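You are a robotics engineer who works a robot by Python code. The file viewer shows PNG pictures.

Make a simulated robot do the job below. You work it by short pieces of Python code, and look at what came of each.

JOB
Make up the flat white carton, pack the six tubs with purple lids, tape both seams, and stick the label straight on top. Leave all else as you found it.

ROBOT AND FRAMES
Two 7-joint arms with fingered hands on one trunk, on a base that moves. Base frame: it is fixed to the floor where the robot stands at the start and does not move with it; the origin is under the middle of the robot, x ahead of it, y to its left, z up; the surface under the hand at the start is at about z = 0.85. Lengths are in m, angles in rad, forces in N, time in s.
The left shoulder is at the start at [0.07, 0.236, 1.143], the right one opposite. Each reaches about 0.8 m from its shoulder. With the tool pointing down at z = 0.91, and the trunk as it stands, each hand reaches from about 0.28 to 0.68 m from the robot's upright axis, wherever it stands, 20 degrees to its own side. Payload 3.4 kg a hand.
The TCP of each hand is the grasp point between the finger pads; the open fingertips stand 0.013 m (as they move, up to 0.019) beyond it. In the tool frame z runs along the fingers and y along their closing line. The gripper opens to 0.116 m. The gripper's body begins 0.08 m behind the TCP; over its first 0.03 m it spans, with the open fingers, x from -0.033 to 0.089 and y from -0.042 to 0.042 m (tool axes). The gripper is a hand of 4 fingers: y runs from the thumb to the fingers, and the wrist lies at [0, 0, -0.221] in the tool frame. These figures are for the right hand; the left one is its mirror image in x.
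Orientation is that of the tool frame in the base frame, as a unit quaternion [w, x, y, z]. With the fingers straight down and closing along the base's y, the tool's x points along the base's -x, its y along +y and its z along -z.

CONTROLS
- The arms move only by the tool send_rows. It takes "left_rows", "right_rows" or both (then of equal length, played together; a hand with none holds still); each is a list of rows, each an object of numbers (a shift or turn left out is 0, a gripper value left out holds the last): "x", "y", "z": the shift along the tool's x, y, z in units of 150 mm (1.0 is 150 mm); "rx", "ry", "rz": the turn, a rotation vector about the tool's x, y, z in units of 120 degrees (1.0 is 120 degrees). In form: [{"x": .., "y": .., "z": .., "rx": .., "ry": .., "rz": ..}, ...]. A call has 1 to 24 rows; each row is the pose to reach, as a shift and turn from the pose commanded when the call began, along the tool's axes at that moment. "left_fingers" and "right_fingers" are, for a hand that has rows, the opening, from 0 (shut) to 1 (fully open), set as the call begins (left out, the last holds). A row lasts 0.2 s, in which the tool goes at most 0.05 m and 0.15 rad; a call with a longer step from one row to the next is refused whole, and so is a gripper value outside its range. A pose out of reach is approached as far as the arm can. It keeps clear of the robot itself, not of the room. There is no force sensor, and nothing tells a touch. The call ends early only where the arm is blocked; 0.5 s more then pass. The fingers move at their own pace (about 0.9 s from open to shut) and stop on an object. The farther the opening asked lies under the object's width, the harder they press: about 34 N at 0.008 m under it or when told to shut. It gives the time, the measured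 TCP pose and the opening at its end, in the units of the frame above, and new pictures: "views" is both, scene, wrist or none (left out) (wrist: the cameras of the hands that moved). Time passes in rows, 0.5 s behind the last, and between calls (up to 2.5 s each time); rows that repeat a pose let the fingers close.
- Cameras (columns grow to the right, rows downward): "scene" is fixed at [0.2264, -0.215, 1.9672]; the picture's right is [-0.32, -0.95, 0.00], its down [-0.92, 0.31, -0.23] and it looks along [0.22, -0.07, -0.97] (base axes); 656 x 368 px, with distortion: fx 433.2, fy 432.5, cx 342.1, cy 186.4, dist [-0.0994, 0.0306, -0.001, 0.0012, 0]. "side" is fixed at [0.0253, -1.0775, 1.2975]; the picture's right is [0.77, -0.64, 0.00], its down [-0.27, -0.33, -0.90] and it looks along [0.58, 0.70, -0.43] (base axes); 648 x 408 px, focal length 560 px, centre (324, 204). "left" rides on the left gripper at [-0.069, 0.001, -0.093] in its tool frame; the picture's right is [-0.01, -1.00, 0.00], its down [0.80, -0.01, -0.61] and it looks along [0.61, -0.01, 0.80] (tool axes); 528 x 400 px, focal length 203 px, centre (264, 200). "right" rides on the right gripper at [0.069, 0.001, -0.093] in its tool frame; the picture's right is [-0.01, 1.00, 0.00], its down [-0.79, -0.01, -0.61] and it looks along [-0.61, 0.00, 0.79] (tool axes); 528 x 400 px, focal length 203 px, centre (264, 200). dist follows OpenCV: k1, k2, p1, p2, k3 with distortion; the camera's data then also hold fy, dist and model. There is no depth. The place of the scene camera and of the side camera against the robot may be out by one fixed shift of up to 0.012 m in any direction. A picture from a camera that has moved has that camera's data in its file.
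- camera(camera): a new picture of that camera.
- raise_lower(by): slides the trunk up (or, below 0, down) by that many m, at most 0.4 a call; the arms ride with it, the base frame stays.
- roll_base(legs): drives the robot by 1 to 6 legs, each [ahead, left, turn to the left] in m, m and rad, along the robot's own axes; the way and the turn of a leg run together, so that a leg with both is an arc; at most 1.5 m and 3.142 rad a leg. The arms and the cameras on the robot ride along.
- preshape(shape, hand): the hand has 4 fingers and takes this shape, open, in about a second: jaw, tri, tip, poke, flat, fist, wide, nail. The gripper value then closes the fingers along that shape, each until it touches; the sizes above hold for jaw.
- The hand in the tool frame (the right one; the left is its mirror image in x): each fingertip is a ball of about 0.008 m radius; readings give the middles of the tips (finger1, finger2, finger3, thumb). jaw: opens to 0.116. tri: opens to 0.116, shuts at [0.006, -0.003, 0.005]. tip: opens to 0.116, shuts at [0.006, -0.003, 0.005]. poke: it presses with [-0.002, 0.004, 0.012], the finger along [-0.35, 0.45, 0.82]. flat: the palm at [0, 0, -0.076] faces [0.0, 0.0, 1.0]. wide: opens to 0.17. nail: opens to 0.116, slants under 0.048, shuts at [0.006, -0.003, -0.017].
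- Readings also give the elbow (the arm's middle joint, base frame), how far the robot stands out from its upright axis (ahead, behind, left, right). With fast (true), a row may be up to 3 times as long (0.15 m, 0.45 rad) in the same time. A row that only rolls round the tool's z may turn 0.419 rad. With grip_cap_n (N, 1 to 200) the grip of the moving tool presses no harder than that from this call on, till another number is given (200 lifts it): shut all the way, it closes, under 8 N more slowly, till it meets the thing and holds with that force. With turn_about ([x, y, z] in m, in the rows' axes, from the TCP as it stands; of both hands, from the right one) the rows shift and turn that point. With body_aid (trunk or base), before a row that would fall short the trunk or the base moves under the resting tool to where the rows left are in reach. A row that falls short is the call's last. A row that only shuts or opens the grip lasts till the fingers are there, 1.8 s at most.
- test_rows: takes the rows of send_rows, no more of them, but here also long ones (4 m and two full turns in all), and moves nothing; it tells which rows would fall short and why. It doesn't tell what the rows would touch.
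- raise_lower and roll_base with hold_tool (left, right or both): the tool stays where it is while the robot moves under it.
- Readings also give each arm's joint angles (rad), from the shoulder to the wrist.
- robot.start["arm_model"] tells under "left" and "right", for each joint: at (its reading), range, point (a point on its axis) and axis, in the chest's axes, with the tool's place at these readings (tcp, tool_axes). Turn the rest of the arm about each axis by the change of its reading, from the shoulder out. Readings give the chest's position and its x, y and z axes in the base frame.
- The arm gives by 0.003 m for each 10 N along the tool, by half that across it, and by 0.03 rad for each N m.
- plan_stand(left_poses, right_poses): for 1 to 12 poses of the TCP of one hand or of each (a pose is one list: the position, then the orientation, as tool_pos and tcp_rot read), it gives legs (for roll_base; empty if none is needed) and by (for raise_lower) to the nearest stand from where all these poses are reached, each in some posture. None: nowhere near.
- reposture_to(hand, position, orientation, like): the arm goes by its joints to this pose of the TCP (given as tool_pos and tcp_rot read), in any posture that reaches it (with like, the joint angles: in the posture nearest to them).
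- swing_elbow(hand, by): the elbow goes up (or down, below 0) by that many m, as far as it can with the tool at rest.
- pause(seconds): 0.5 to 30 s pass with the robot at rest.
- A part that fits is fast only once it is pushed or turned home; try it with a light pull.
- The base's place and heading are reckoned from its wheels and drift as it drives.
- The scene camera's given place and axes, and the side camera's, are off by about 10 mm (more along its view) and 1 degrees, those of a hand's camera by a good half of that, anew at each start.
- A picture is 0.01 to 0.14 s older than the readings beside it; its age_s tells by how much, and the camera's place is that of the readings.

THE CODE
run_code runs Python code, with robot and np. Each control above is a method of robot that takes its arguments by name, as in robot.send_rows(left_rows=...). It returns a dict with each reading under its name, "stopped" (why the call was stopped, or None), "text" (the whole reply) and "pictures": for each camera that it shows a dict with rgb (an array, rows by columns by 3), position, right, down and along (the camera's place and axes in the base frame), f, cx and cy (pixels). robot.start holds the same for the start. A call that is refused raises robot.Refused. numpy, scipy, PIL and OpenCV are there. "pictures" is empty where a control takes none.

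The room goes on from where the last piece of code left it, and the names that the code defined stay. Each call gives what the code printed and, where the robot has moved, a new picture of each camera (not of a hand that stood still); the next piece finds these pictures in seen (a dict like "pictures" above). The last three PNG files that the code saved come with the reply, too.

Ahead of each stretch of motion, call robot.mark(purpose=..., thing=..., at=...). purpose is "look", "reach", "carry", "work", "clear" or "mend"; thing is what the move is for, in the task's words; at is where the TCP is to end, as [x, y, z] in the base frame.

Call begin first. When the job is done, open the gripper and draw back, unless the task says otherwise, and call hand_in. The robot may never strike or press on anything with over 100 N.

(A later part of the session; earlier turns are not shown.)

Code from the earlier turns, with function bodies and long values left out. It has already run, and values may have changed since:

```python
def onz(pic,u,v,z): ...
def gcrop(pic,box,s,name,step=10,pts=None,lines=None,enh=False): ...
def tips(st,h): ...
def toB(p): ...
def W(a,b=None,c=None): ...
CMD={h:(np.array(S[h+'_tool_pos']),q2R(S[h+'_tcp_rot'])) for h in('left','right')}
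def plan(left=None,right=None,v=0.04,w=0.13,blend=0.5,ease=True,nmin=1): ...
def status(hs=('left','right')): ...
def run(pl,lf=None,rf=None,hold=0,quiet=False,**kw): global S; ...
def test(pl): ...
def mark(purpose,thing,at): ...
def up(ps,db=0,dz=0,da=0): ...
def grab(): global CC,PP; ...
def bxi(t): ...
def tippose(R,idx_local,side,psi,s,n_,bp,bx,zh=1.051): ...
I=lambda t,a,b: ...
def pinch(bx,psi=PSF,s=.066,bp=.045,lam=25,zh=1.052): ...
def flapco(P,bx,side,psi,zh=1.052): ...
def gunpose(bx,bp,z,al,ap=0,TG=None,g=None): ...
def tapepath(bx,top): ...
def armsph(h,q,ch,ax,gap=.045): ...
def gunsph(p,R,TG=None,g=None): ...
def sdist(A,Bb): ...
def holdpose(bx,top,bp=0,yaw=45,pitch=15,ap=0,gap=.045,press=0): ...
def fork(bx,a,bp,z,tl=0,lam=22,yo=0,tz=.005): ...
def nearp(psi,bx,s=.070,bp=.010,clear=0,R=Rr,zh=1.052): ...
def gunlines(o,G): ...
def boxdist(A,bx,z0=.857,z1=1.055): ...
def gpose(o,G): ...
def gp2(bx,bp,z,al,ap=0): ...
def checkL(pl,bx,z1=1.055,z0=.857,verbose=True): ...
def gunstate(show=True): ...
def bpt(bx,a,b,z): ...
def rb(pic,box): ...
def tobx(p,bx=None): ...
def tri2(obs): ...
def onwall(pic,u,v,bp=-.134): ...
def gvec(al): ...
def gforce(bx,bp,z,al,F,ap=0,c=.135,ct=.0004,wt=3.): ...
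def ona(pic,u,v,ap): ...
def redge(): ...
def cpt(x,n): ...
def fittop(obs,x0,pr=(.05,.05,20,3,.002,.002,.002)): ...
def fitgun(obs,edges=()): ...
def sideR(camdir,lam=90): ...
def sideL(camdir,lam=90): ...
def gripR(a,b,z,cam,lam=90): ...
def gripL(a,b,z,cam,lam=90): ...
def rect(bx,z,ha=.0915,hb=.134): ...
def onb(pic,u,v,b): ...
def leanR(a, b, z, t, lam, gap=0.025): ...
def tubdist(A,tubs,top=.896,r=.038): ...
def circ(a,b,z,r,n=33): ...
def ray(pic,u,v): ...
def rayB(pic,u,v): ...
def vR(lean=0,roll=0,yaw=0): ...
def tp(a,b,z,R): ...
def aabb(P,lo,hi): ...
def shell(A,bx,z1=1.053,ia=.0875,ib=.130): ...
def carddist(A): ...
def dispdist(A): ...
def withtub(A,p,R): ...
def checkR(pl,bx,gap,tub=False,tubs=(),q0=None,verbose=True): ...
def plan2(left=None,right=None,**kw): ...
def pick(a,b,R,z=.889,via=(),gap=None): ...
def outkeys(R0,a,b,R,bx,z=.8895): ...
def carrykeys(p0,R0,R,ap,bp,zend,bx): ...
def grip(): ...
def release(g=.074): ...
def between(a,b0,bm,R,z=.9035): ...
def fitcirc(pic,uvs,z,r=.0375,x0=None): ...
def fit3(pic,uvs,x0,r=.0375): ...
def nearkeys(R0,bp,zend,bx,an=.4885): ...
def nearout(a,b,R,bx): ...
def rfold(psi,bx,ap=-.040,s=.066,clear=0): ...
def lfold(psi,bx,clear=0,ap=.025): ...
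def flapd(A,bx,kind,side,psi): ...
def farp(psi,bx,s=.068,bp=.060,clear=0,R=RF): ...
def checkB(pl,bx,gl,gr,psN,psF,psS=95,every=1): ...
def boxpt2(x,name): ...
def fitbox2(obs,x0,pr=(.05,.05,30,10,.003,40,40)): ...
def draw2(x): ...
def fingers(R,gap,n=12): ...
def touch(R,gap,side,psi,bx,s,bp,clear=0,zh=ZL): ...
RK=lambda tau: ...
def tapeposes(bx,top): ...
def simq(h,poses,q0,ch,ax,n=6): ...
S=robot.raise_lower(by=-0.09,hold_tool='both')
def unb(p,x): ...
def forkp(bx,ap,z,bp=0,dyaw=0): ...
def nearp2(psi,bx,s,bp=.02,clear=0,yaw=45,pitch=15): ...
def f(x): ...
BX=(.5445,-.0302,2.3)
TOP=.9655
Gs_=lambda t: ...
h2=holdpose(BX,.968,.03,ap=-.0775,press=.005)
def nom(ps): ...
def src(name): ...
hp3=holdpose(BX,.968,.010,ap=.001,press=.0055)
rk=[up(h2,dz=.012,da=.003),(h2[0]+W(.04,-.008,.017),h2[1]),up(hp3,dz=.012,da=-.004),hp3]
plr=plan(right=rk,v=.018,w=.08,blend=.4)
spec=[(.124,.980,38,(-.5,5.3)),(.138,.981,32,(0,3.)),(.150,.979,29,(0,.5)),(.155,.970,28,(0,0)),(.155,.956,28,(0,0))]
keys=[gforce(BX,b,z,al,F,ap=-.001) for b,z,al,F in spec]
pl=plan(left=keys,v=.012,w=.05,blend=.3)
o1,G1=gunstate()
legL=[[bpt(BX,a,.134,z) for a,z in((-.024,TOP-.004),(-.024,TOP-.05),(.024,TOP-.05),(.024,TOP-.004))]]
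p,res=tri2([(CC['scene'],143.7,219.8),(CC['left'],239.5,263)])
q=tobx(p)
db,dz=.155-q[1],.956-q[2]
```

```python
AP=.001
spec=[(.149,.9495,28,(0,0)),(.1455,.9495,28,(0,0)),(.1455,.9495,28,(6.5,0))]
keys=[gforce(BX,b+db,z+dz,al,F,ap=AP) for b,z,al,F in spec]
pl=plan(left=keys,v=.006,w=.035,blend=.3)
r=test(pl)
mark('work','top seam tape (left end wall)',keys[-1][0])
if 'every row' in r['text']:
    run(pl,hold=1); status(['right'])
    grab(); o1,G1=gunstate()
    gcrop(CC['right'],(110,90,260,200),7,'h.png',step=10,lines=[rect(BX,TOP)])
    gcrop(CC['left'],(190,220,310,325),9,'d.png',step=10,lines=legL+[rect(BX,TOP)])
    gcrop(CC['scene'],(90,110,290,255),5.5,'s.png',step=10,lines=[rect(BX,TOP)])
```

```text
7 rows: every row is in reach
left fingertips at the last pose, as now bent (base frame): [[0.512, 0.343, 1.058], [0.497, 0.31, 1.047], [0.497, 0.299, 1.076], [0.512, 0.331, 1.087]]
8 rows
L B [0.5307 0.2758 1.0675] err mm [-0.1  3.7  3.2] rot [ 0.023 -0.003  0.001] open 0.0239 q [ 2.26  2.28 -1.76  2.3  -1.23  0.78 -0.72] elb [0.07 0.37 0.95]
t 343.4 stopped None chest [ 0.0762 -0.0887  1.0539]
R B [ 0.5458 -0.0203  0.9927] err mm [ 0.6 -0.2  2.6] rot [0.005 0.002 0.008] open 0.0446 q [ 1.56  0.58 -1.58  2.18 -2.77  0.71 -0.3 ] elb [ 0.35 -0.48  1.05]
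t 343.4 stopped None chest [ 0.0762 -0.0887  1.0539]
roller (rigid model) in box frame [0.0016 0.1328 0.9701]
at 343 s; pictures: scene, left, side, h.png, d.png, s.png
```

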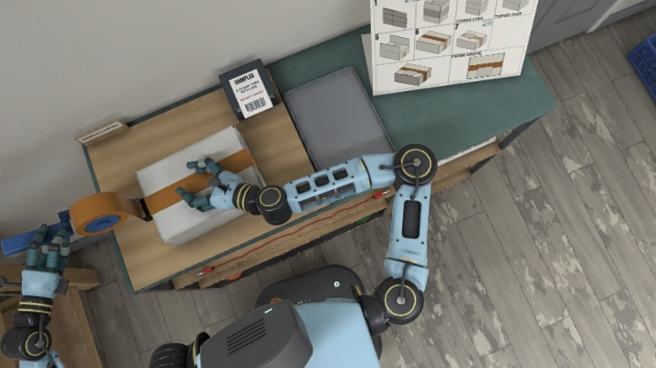

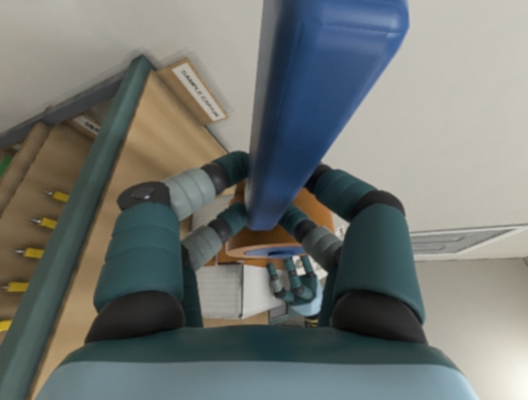

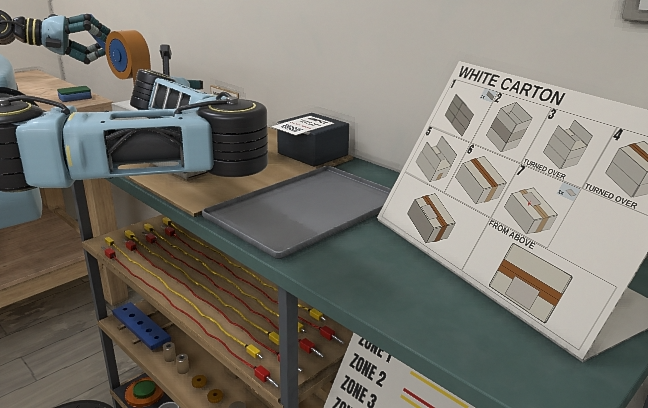

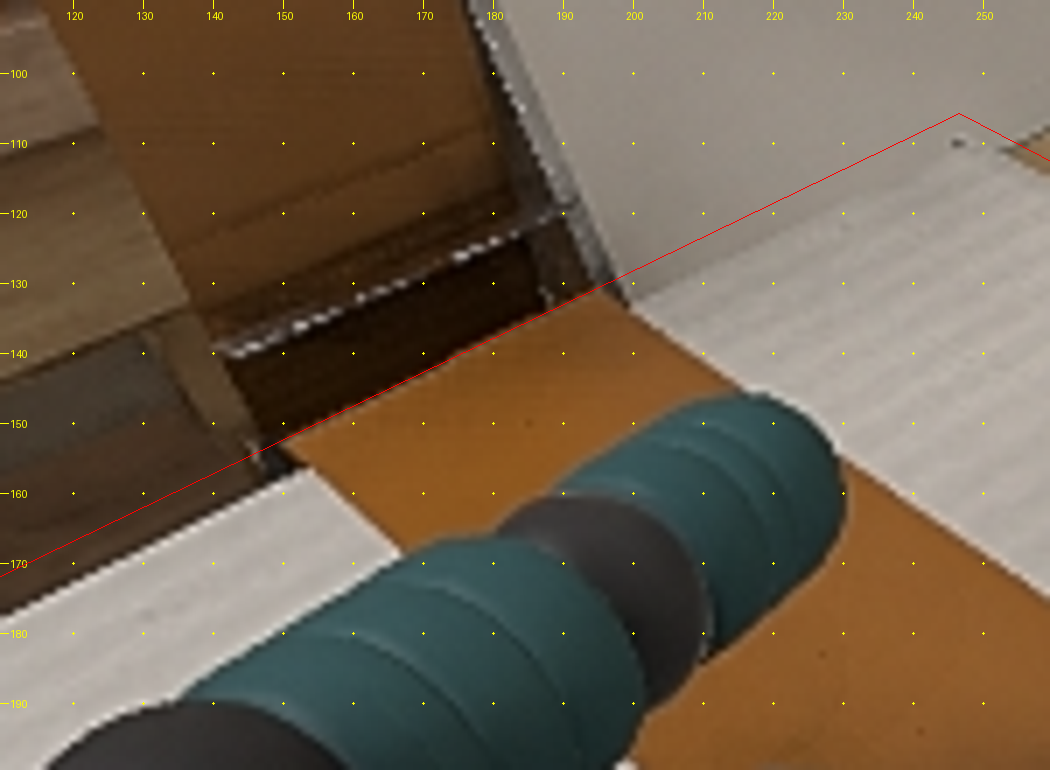

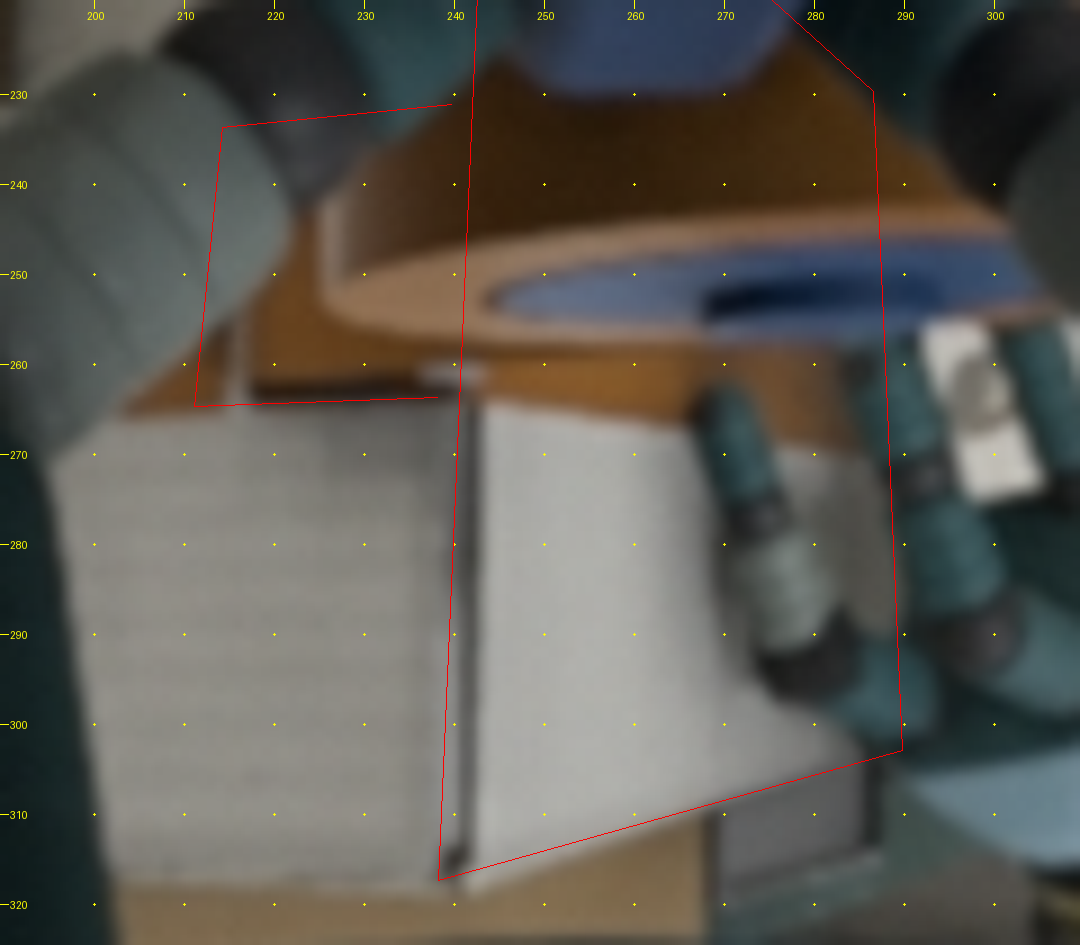

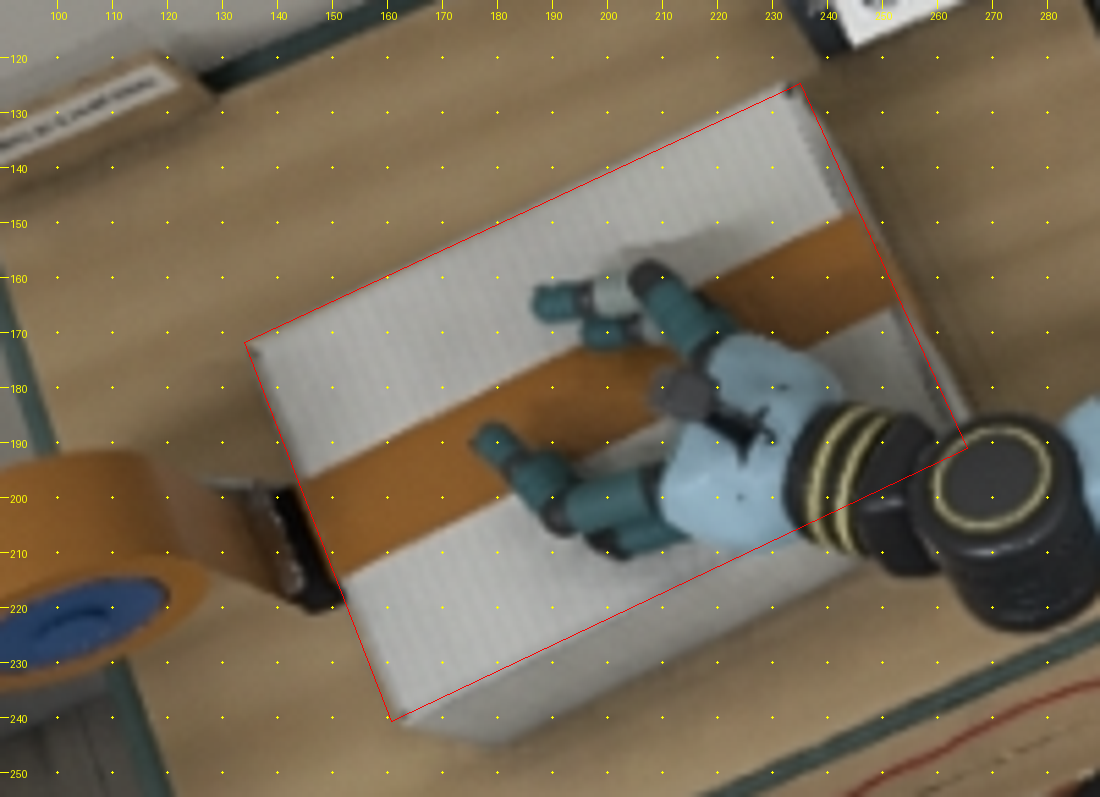

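```python
p,res=tri2([(CC['scene'],147.5,218.5),(CC['left'],224.5,262.5)]); q=tobx(p); print(np.round(q,4),res)
k=gforce(BX,.1455+db,.9255+dz,28,(6.5,0),ap=.003)
pl=plan(left=[k],v=.005,w=.035)
checkL({'left':pl['left'][-1:]},BX,z1=.965)
r=test(pl)
if 'every row' in r['text']:
    run(pl); status(['right'])
    grab(); o1,G1=gunstate()
    gcrop(CC['right'],(110,90,260,200),7,'h.png',step=10,lines=[rect(BX,TOP)])
    gcrop(CC['left'],(190,230,290,300),11,'d.png',step=10,lines=legL+[rect(BX,TOP)])
    gcrop(CC['scene'],(100,170,180,250),13,'s.png',step=10,lines=[rect(BX,TOP)])
```

```text
[-0.0237  0.1497  0.9484] [array([-0. , -0.1]), array([-0.1,  0.1])]
0 e0.000 [ 2.24  2.32 -1.85  2.31 -1.22  0.72 -0.78] gun-box (-0.012, 4) arm-box (0.157, 17) gun-R (0.078, 4, 23) L-R (0.227, 23, 23) amax 0.599 zmin 0.935
6 rows: every row is in reach
left fingertips at the last pose, as now bent (base frame): [[0.512, 0.343, 1.038], [0.499, 0.31, 1.023], [0.5, 0.3, 1.052], [0.515, 0.331, 1.065]]
6 rows
L B [0.5321 0.2747 1.0431] err mm [-0.7  2.5  2.8] rot [ 0.023 -0.004 -0.001] open 0.0239 q [ 2.26  2.33 -1.84  2.31 -1.23  0.75 -0.79] elb [0.06 0.37 0.94]
t 345.3 stopped None chest [ 0.0761 -0.0888  1.054 ]
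R B [ 0.5457 -0.0207  0.9927] err mm [ 0.6 -0.6  2.6] rot [0.004 0.003 0.013] open 0.0443 q [ 1.56  0.58 -1.58  2.18 -2.76  0.7  -0.3 ] elb [ 0.36 -0.48  1.05]
t 345.3 stopped None chest [ 0.0761 -0.0888  1.054 ]
roller (rigid model) in box frame [0.0027 0.1316 0.9458]
at 345 s; pictures: scene, left, side, h.png, d.png, s.png
```

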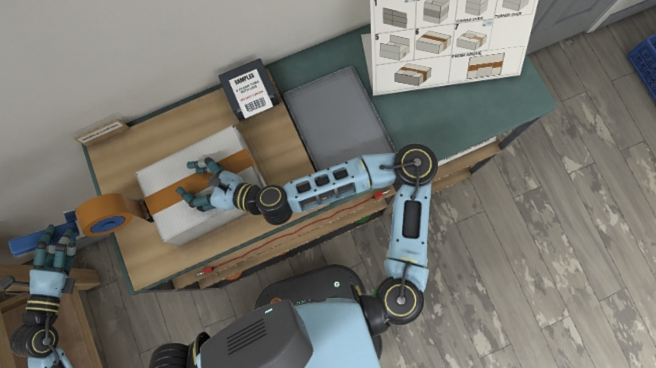

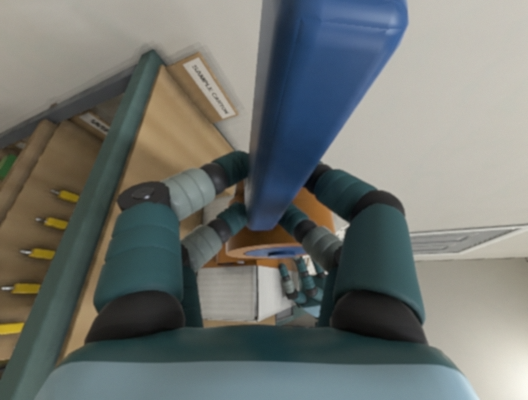

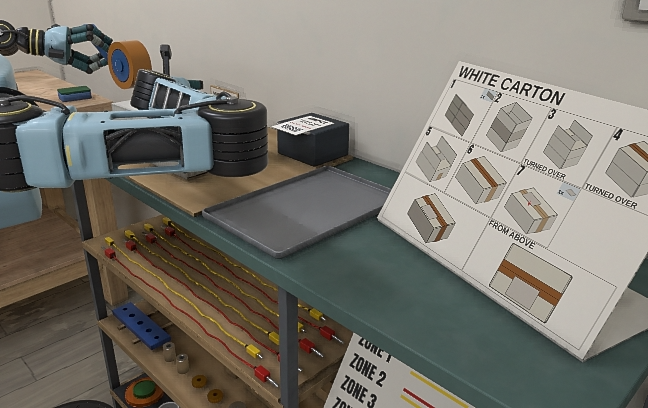

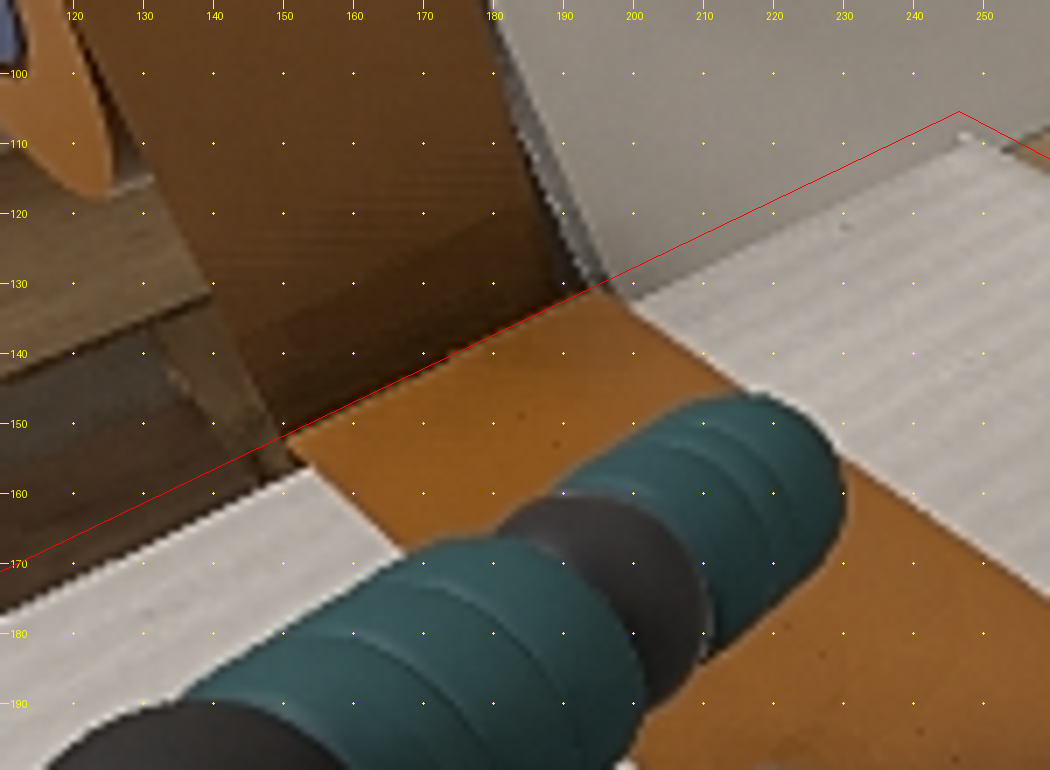

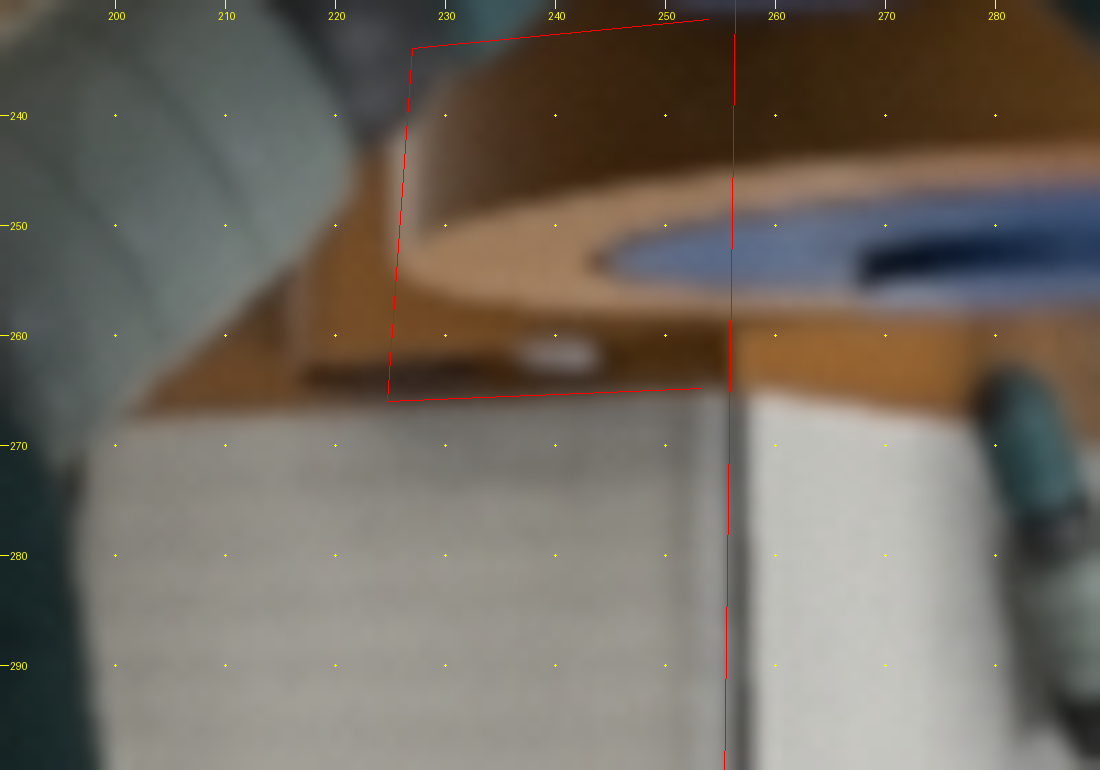

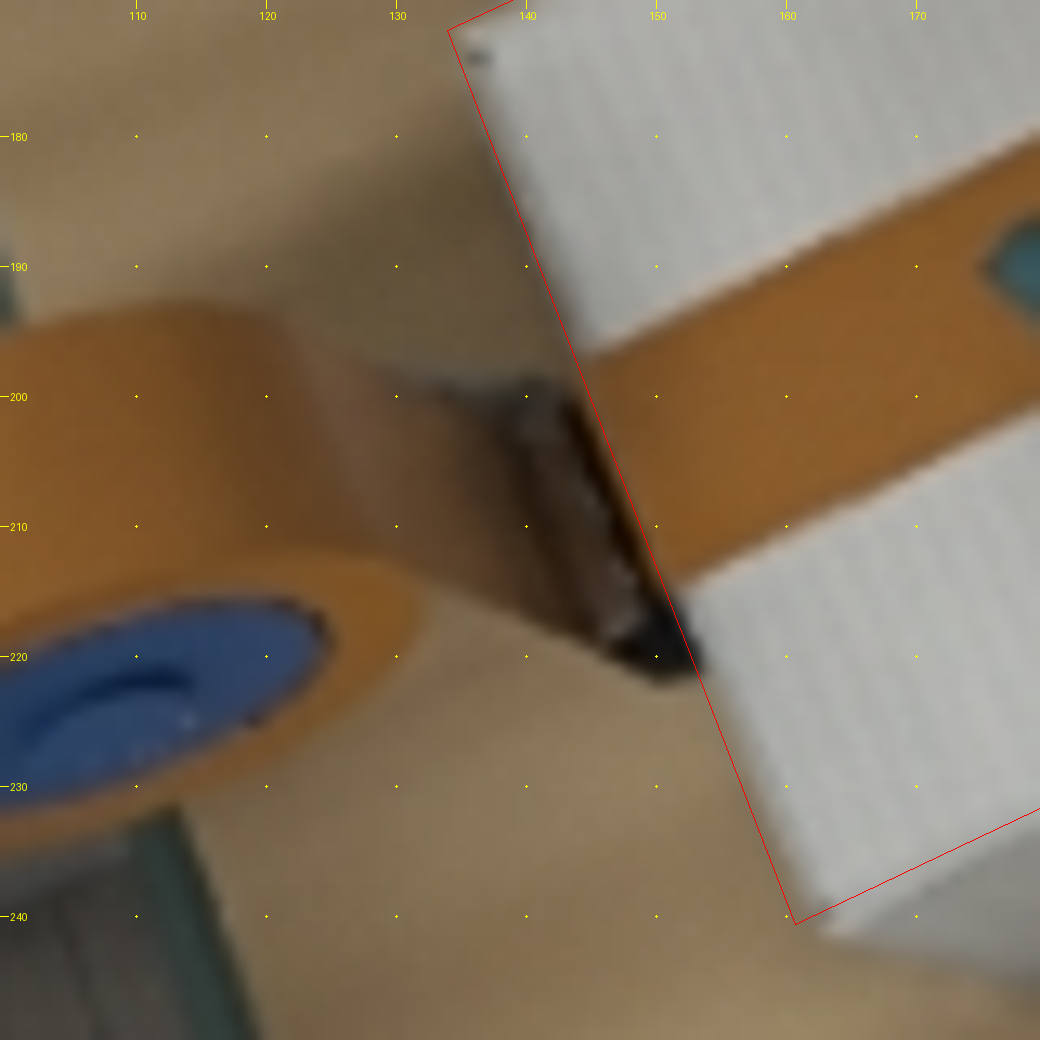

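```python
GOFF=-.015
spec=[(.1455,.9175,36,(6.2,0)),(.1455,.9185,48,(5,0)),(.146,.9205,58,(4.2,0)),(.148,.9225,66,(4,0))]
keys=[gforce(BX,b+db,z+dz,al,F,ap=.002) for b,z,al,F in spec]
pl=plan(left=keys,v=.022,w=.08,blend=.5)
checkL({'left':pl['left'][::2]},BX,z1=.965)
r=test(pl)
mark('work','top seam tape (cut it)',keys[-1][0])
if 'every row' in r['text']:
    run(pl); status(['right'])
    grab(); o1,G1=gunstate()
    gcrop(CC['right'],(110,20,300,200),5.5,'h.png',step=10,lines=[rect(BX,TOP)])
    gcrop(CC['left'],(190,230,290,300),11,'d.png',step=10,lines=legL+[rect(BX,TOP)])
    gcrop(CC['scene'],(90,160,200,250),10,'s.png',step=10,lines=[rect(BX,TOP)])
```

```text
0 e0.000 [ 2.23  2.3  -1.82  2.33 -1.27  0.73 -0.74] gun-box (-0.016, 4) arm-box (0.153, 17) gun-R (0.074, 4, 23) L-R (0.22, 23, 23) amax 0.599 zmin 0.932
1 e0.000 [ 2.16  2.2  -1.69  2.4  -1.4   0.76 -0.61] gun-box (-0.024, 4) arm-box (0.144, 17) gun-R (0.066, 4, 23) L-R (0.201, 23, 23) amax 0.599 zmin 0.926
2 e0.000 [ 2.12  2.09 -1.57  2.44 -1.52  0.84 -0.49] gun-box (-0.025, 4) arm-box (0.139, 17) gun-R (0.061, 4, 35) L-R (0.185, 23, 23) amax 0.600 zmin 0.923
3 e0.000 [ 2.1   1.96 -1.47  2.46 -1.62  0.96 -0.39] gun-box (-0.027, 4) arm-box (0.135, 17) gun-R (0.048, 3, 23) L-R (0.169, 23, 23) amax 0.601 zmin 0.920
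4 e0.000 [ 2.09  1.8  -1.39  2.47 -1.7   1.1  -0.31] gun-box (-0.029, 4) arm-box (0.132, 17) gun-R (0.033, 3, 23) L-R (0.153, 23, 23) amax 0.601 zmin 0.918
10 rows: every row is in reach
left fingertips at the last pose, as now bent (base frame): [[0.524, 0.241, 1.121], [0.51, 0.223, 1.091], [0.513, 0.197, 1.107], [0.53, 0.214, 1.135]]
10 rows
L B [0.5342 0.1709 1.1141] err mm [-1.6  1.3  2.5] rot [ 0.016 -0.003 -0.01 ] open 0.0245 q [ 2.14  1.77 -1.4   2.47 -1.69  1.16 -0.33] elb [0.17 0.41 1.04]
t 347.9 stopped None chest [ 0.0763 -0.0902  1.0538]
R B [ 0.5459 -0.0209  0.9926] err mm [ 0.8 -0.8  2.5] rot [0.004 0.002 0.01 ] open 0.0443 q [ 1.57  0.58 -1.58  2.18 -2.76  0.71 -0.3 ] elb [ 0.35 -0.48  1.05]
t 347.9 stopped None chest [ 0.0763 -0.0902  1.0538]
roller (rigid model) in box frame [0.0003 0.1235 0.931 ]
at 348 s; pictures: scene, left, side, h.png, d.png, s.png
```

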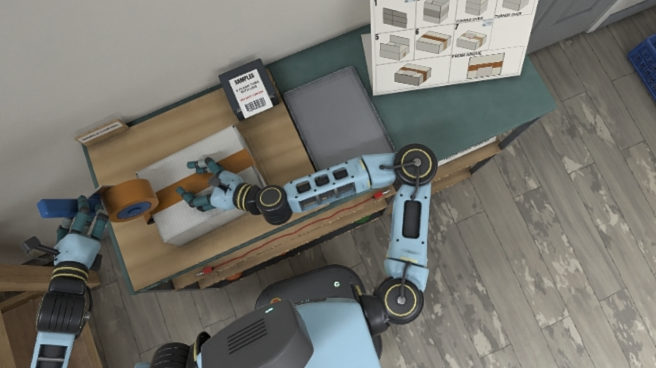

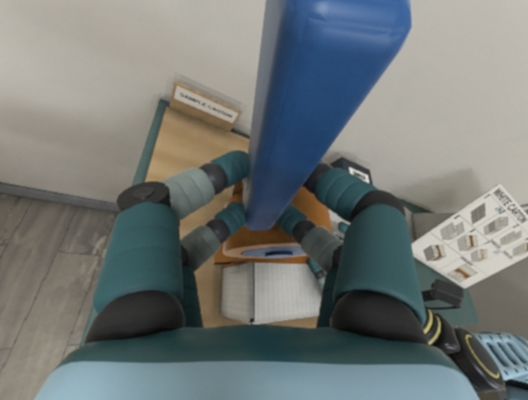

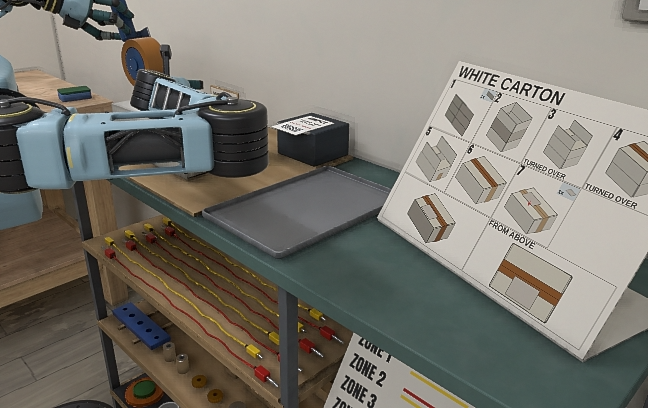

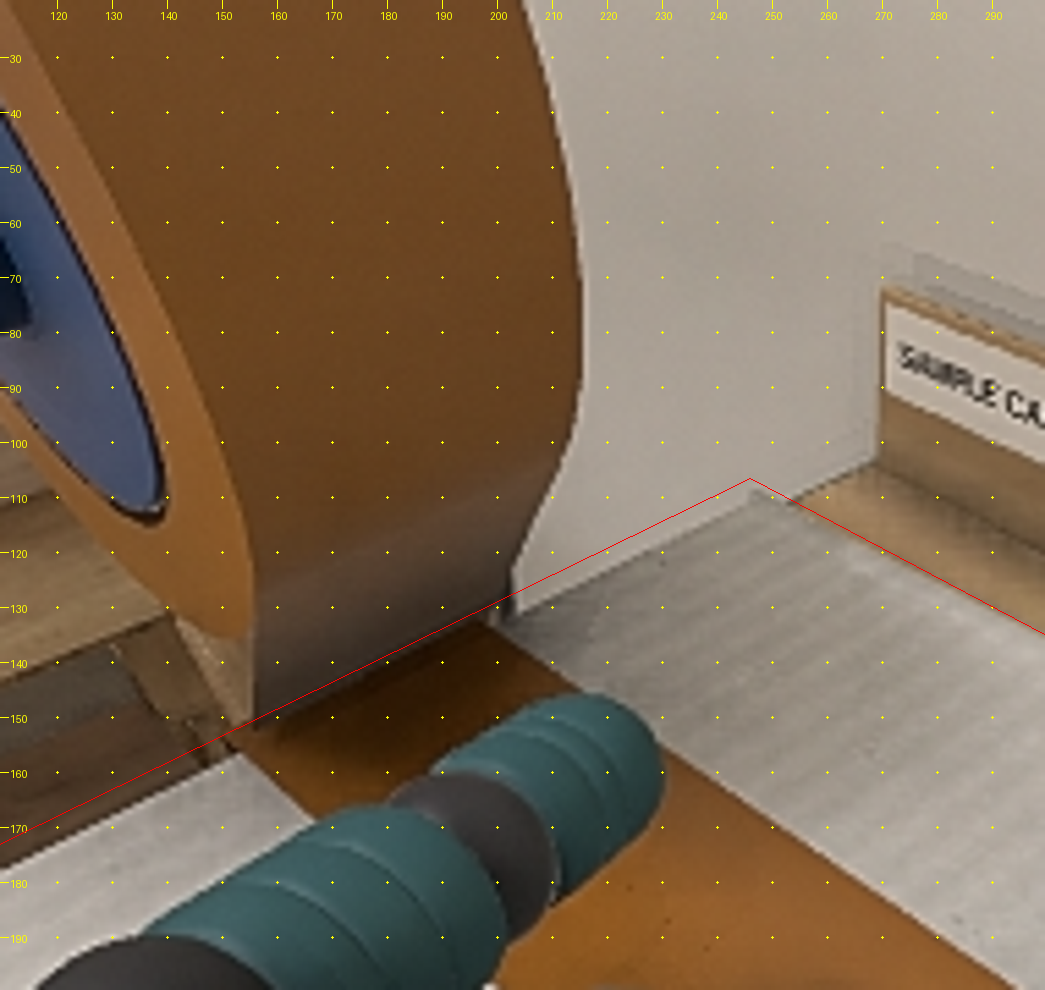

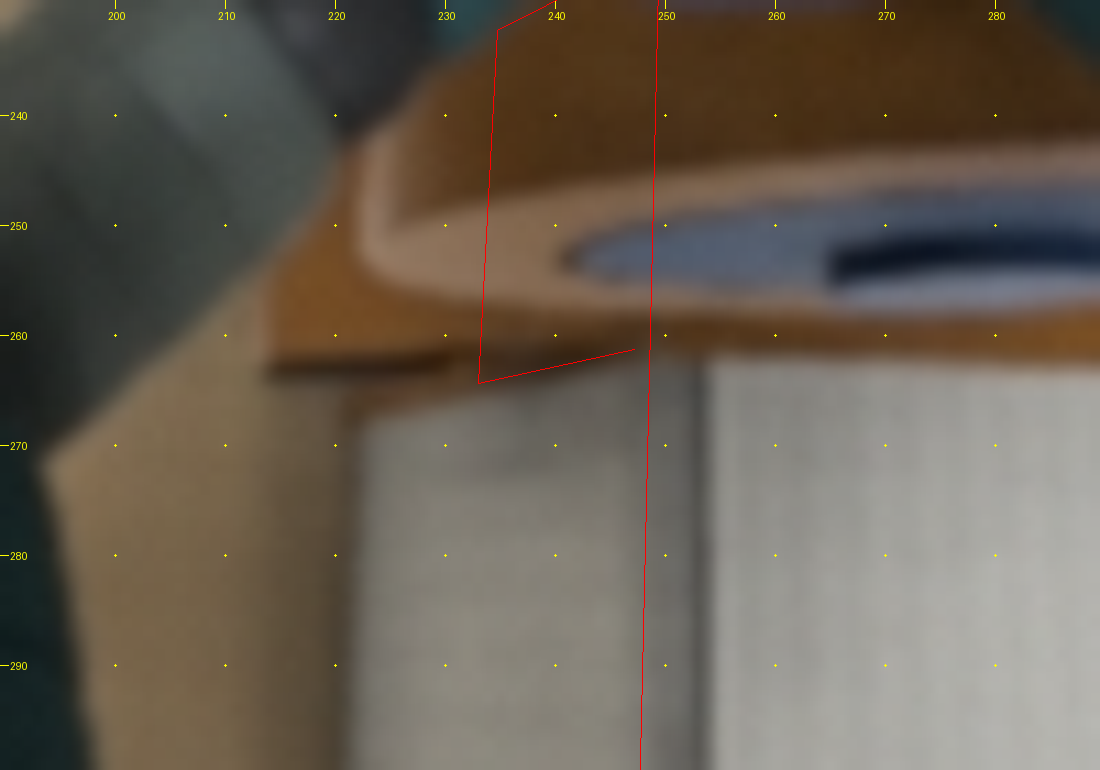

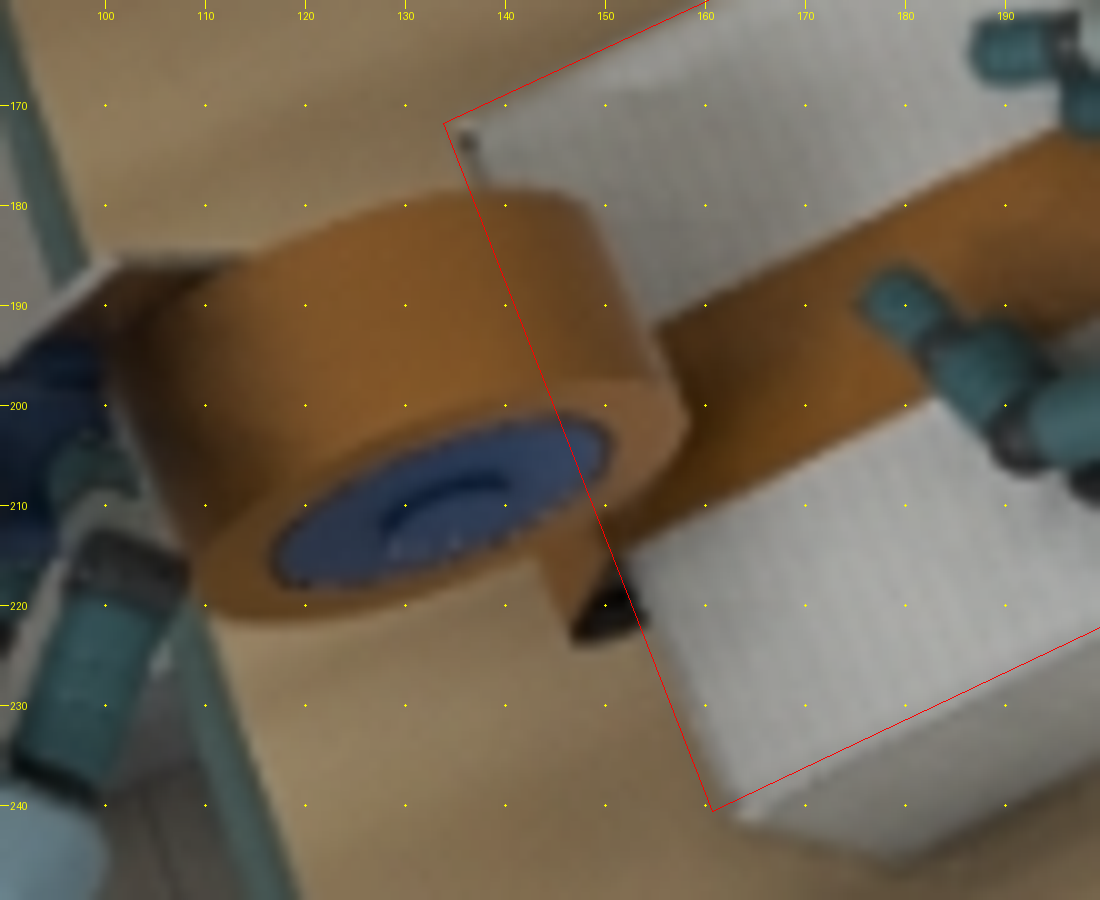

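```python
GOFF=-.04
keys=[gforce(BX,.16,.9215,66,(0,0),ap=.004),gforce(BX,.187,.938,61,(0,0),ap=.026)]
pl=plan(left=keys,v=.018,w=.07)
r=test(pl)
mark('clear','tape gun',keys[-1][0])
if 'every row' in r['text']:
    run(pl); status(['right'])
    grab(); o1,G1=gunstate()
    gcrop(CC['right'],(60,20,300,200),4.5,'h.png',step=10,lines=[rect(BX,TOP)])
    gcrop(CC['left'],(190,230,320,325),8,'d.png',step=10,lines=legL+[rect(BX,TOP)])
    gcrop(CC['scene'],(70,140,200,250),8,'s.png',step=10,lines=[rect(BX,TOP)])
```

```text
5 rows: every row is in reach
left fingertips at the last pose, as now bent (base frame): [[0.541, 0.302, 1.131], [0.525, 0.285, 1.101], [0.528, 0.259, 1.118], [0.545, 0.276, 1.147]]
5 rows
L B [0.557  0.2291 1.1237] err mm [-0.5  0.2  1.4] rot [ 0.004 -0.001 -0.003] open 0.0243 q [ 2.11  1.83 -1.39  2.29 -1.58  1.1  -0.57] elb [0.15 0.41 1.04]
t 349.6 stopped None chest [ 0.0766 -0.0908  1.0538]
R B [ 0.5461 -0.0209  0.9926] err mm [ 0.9 -0.8  2.5] rot [0.004 0.002 0.01 ] open 0.0447 q [ 1.57  0.57 -1.58  2.18 -2.76  0.71 -0.3 ] elb [ 0.35 -0.48  1.05]
t 349.6 stopped None chest [ 0.0766 -0.0908  1.0538]
roller (rigid model) in box frame [0.0256 0.1764 0.9425]
at 350 s; pictures: scene, left, side, h.png, d.png, s.png
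```

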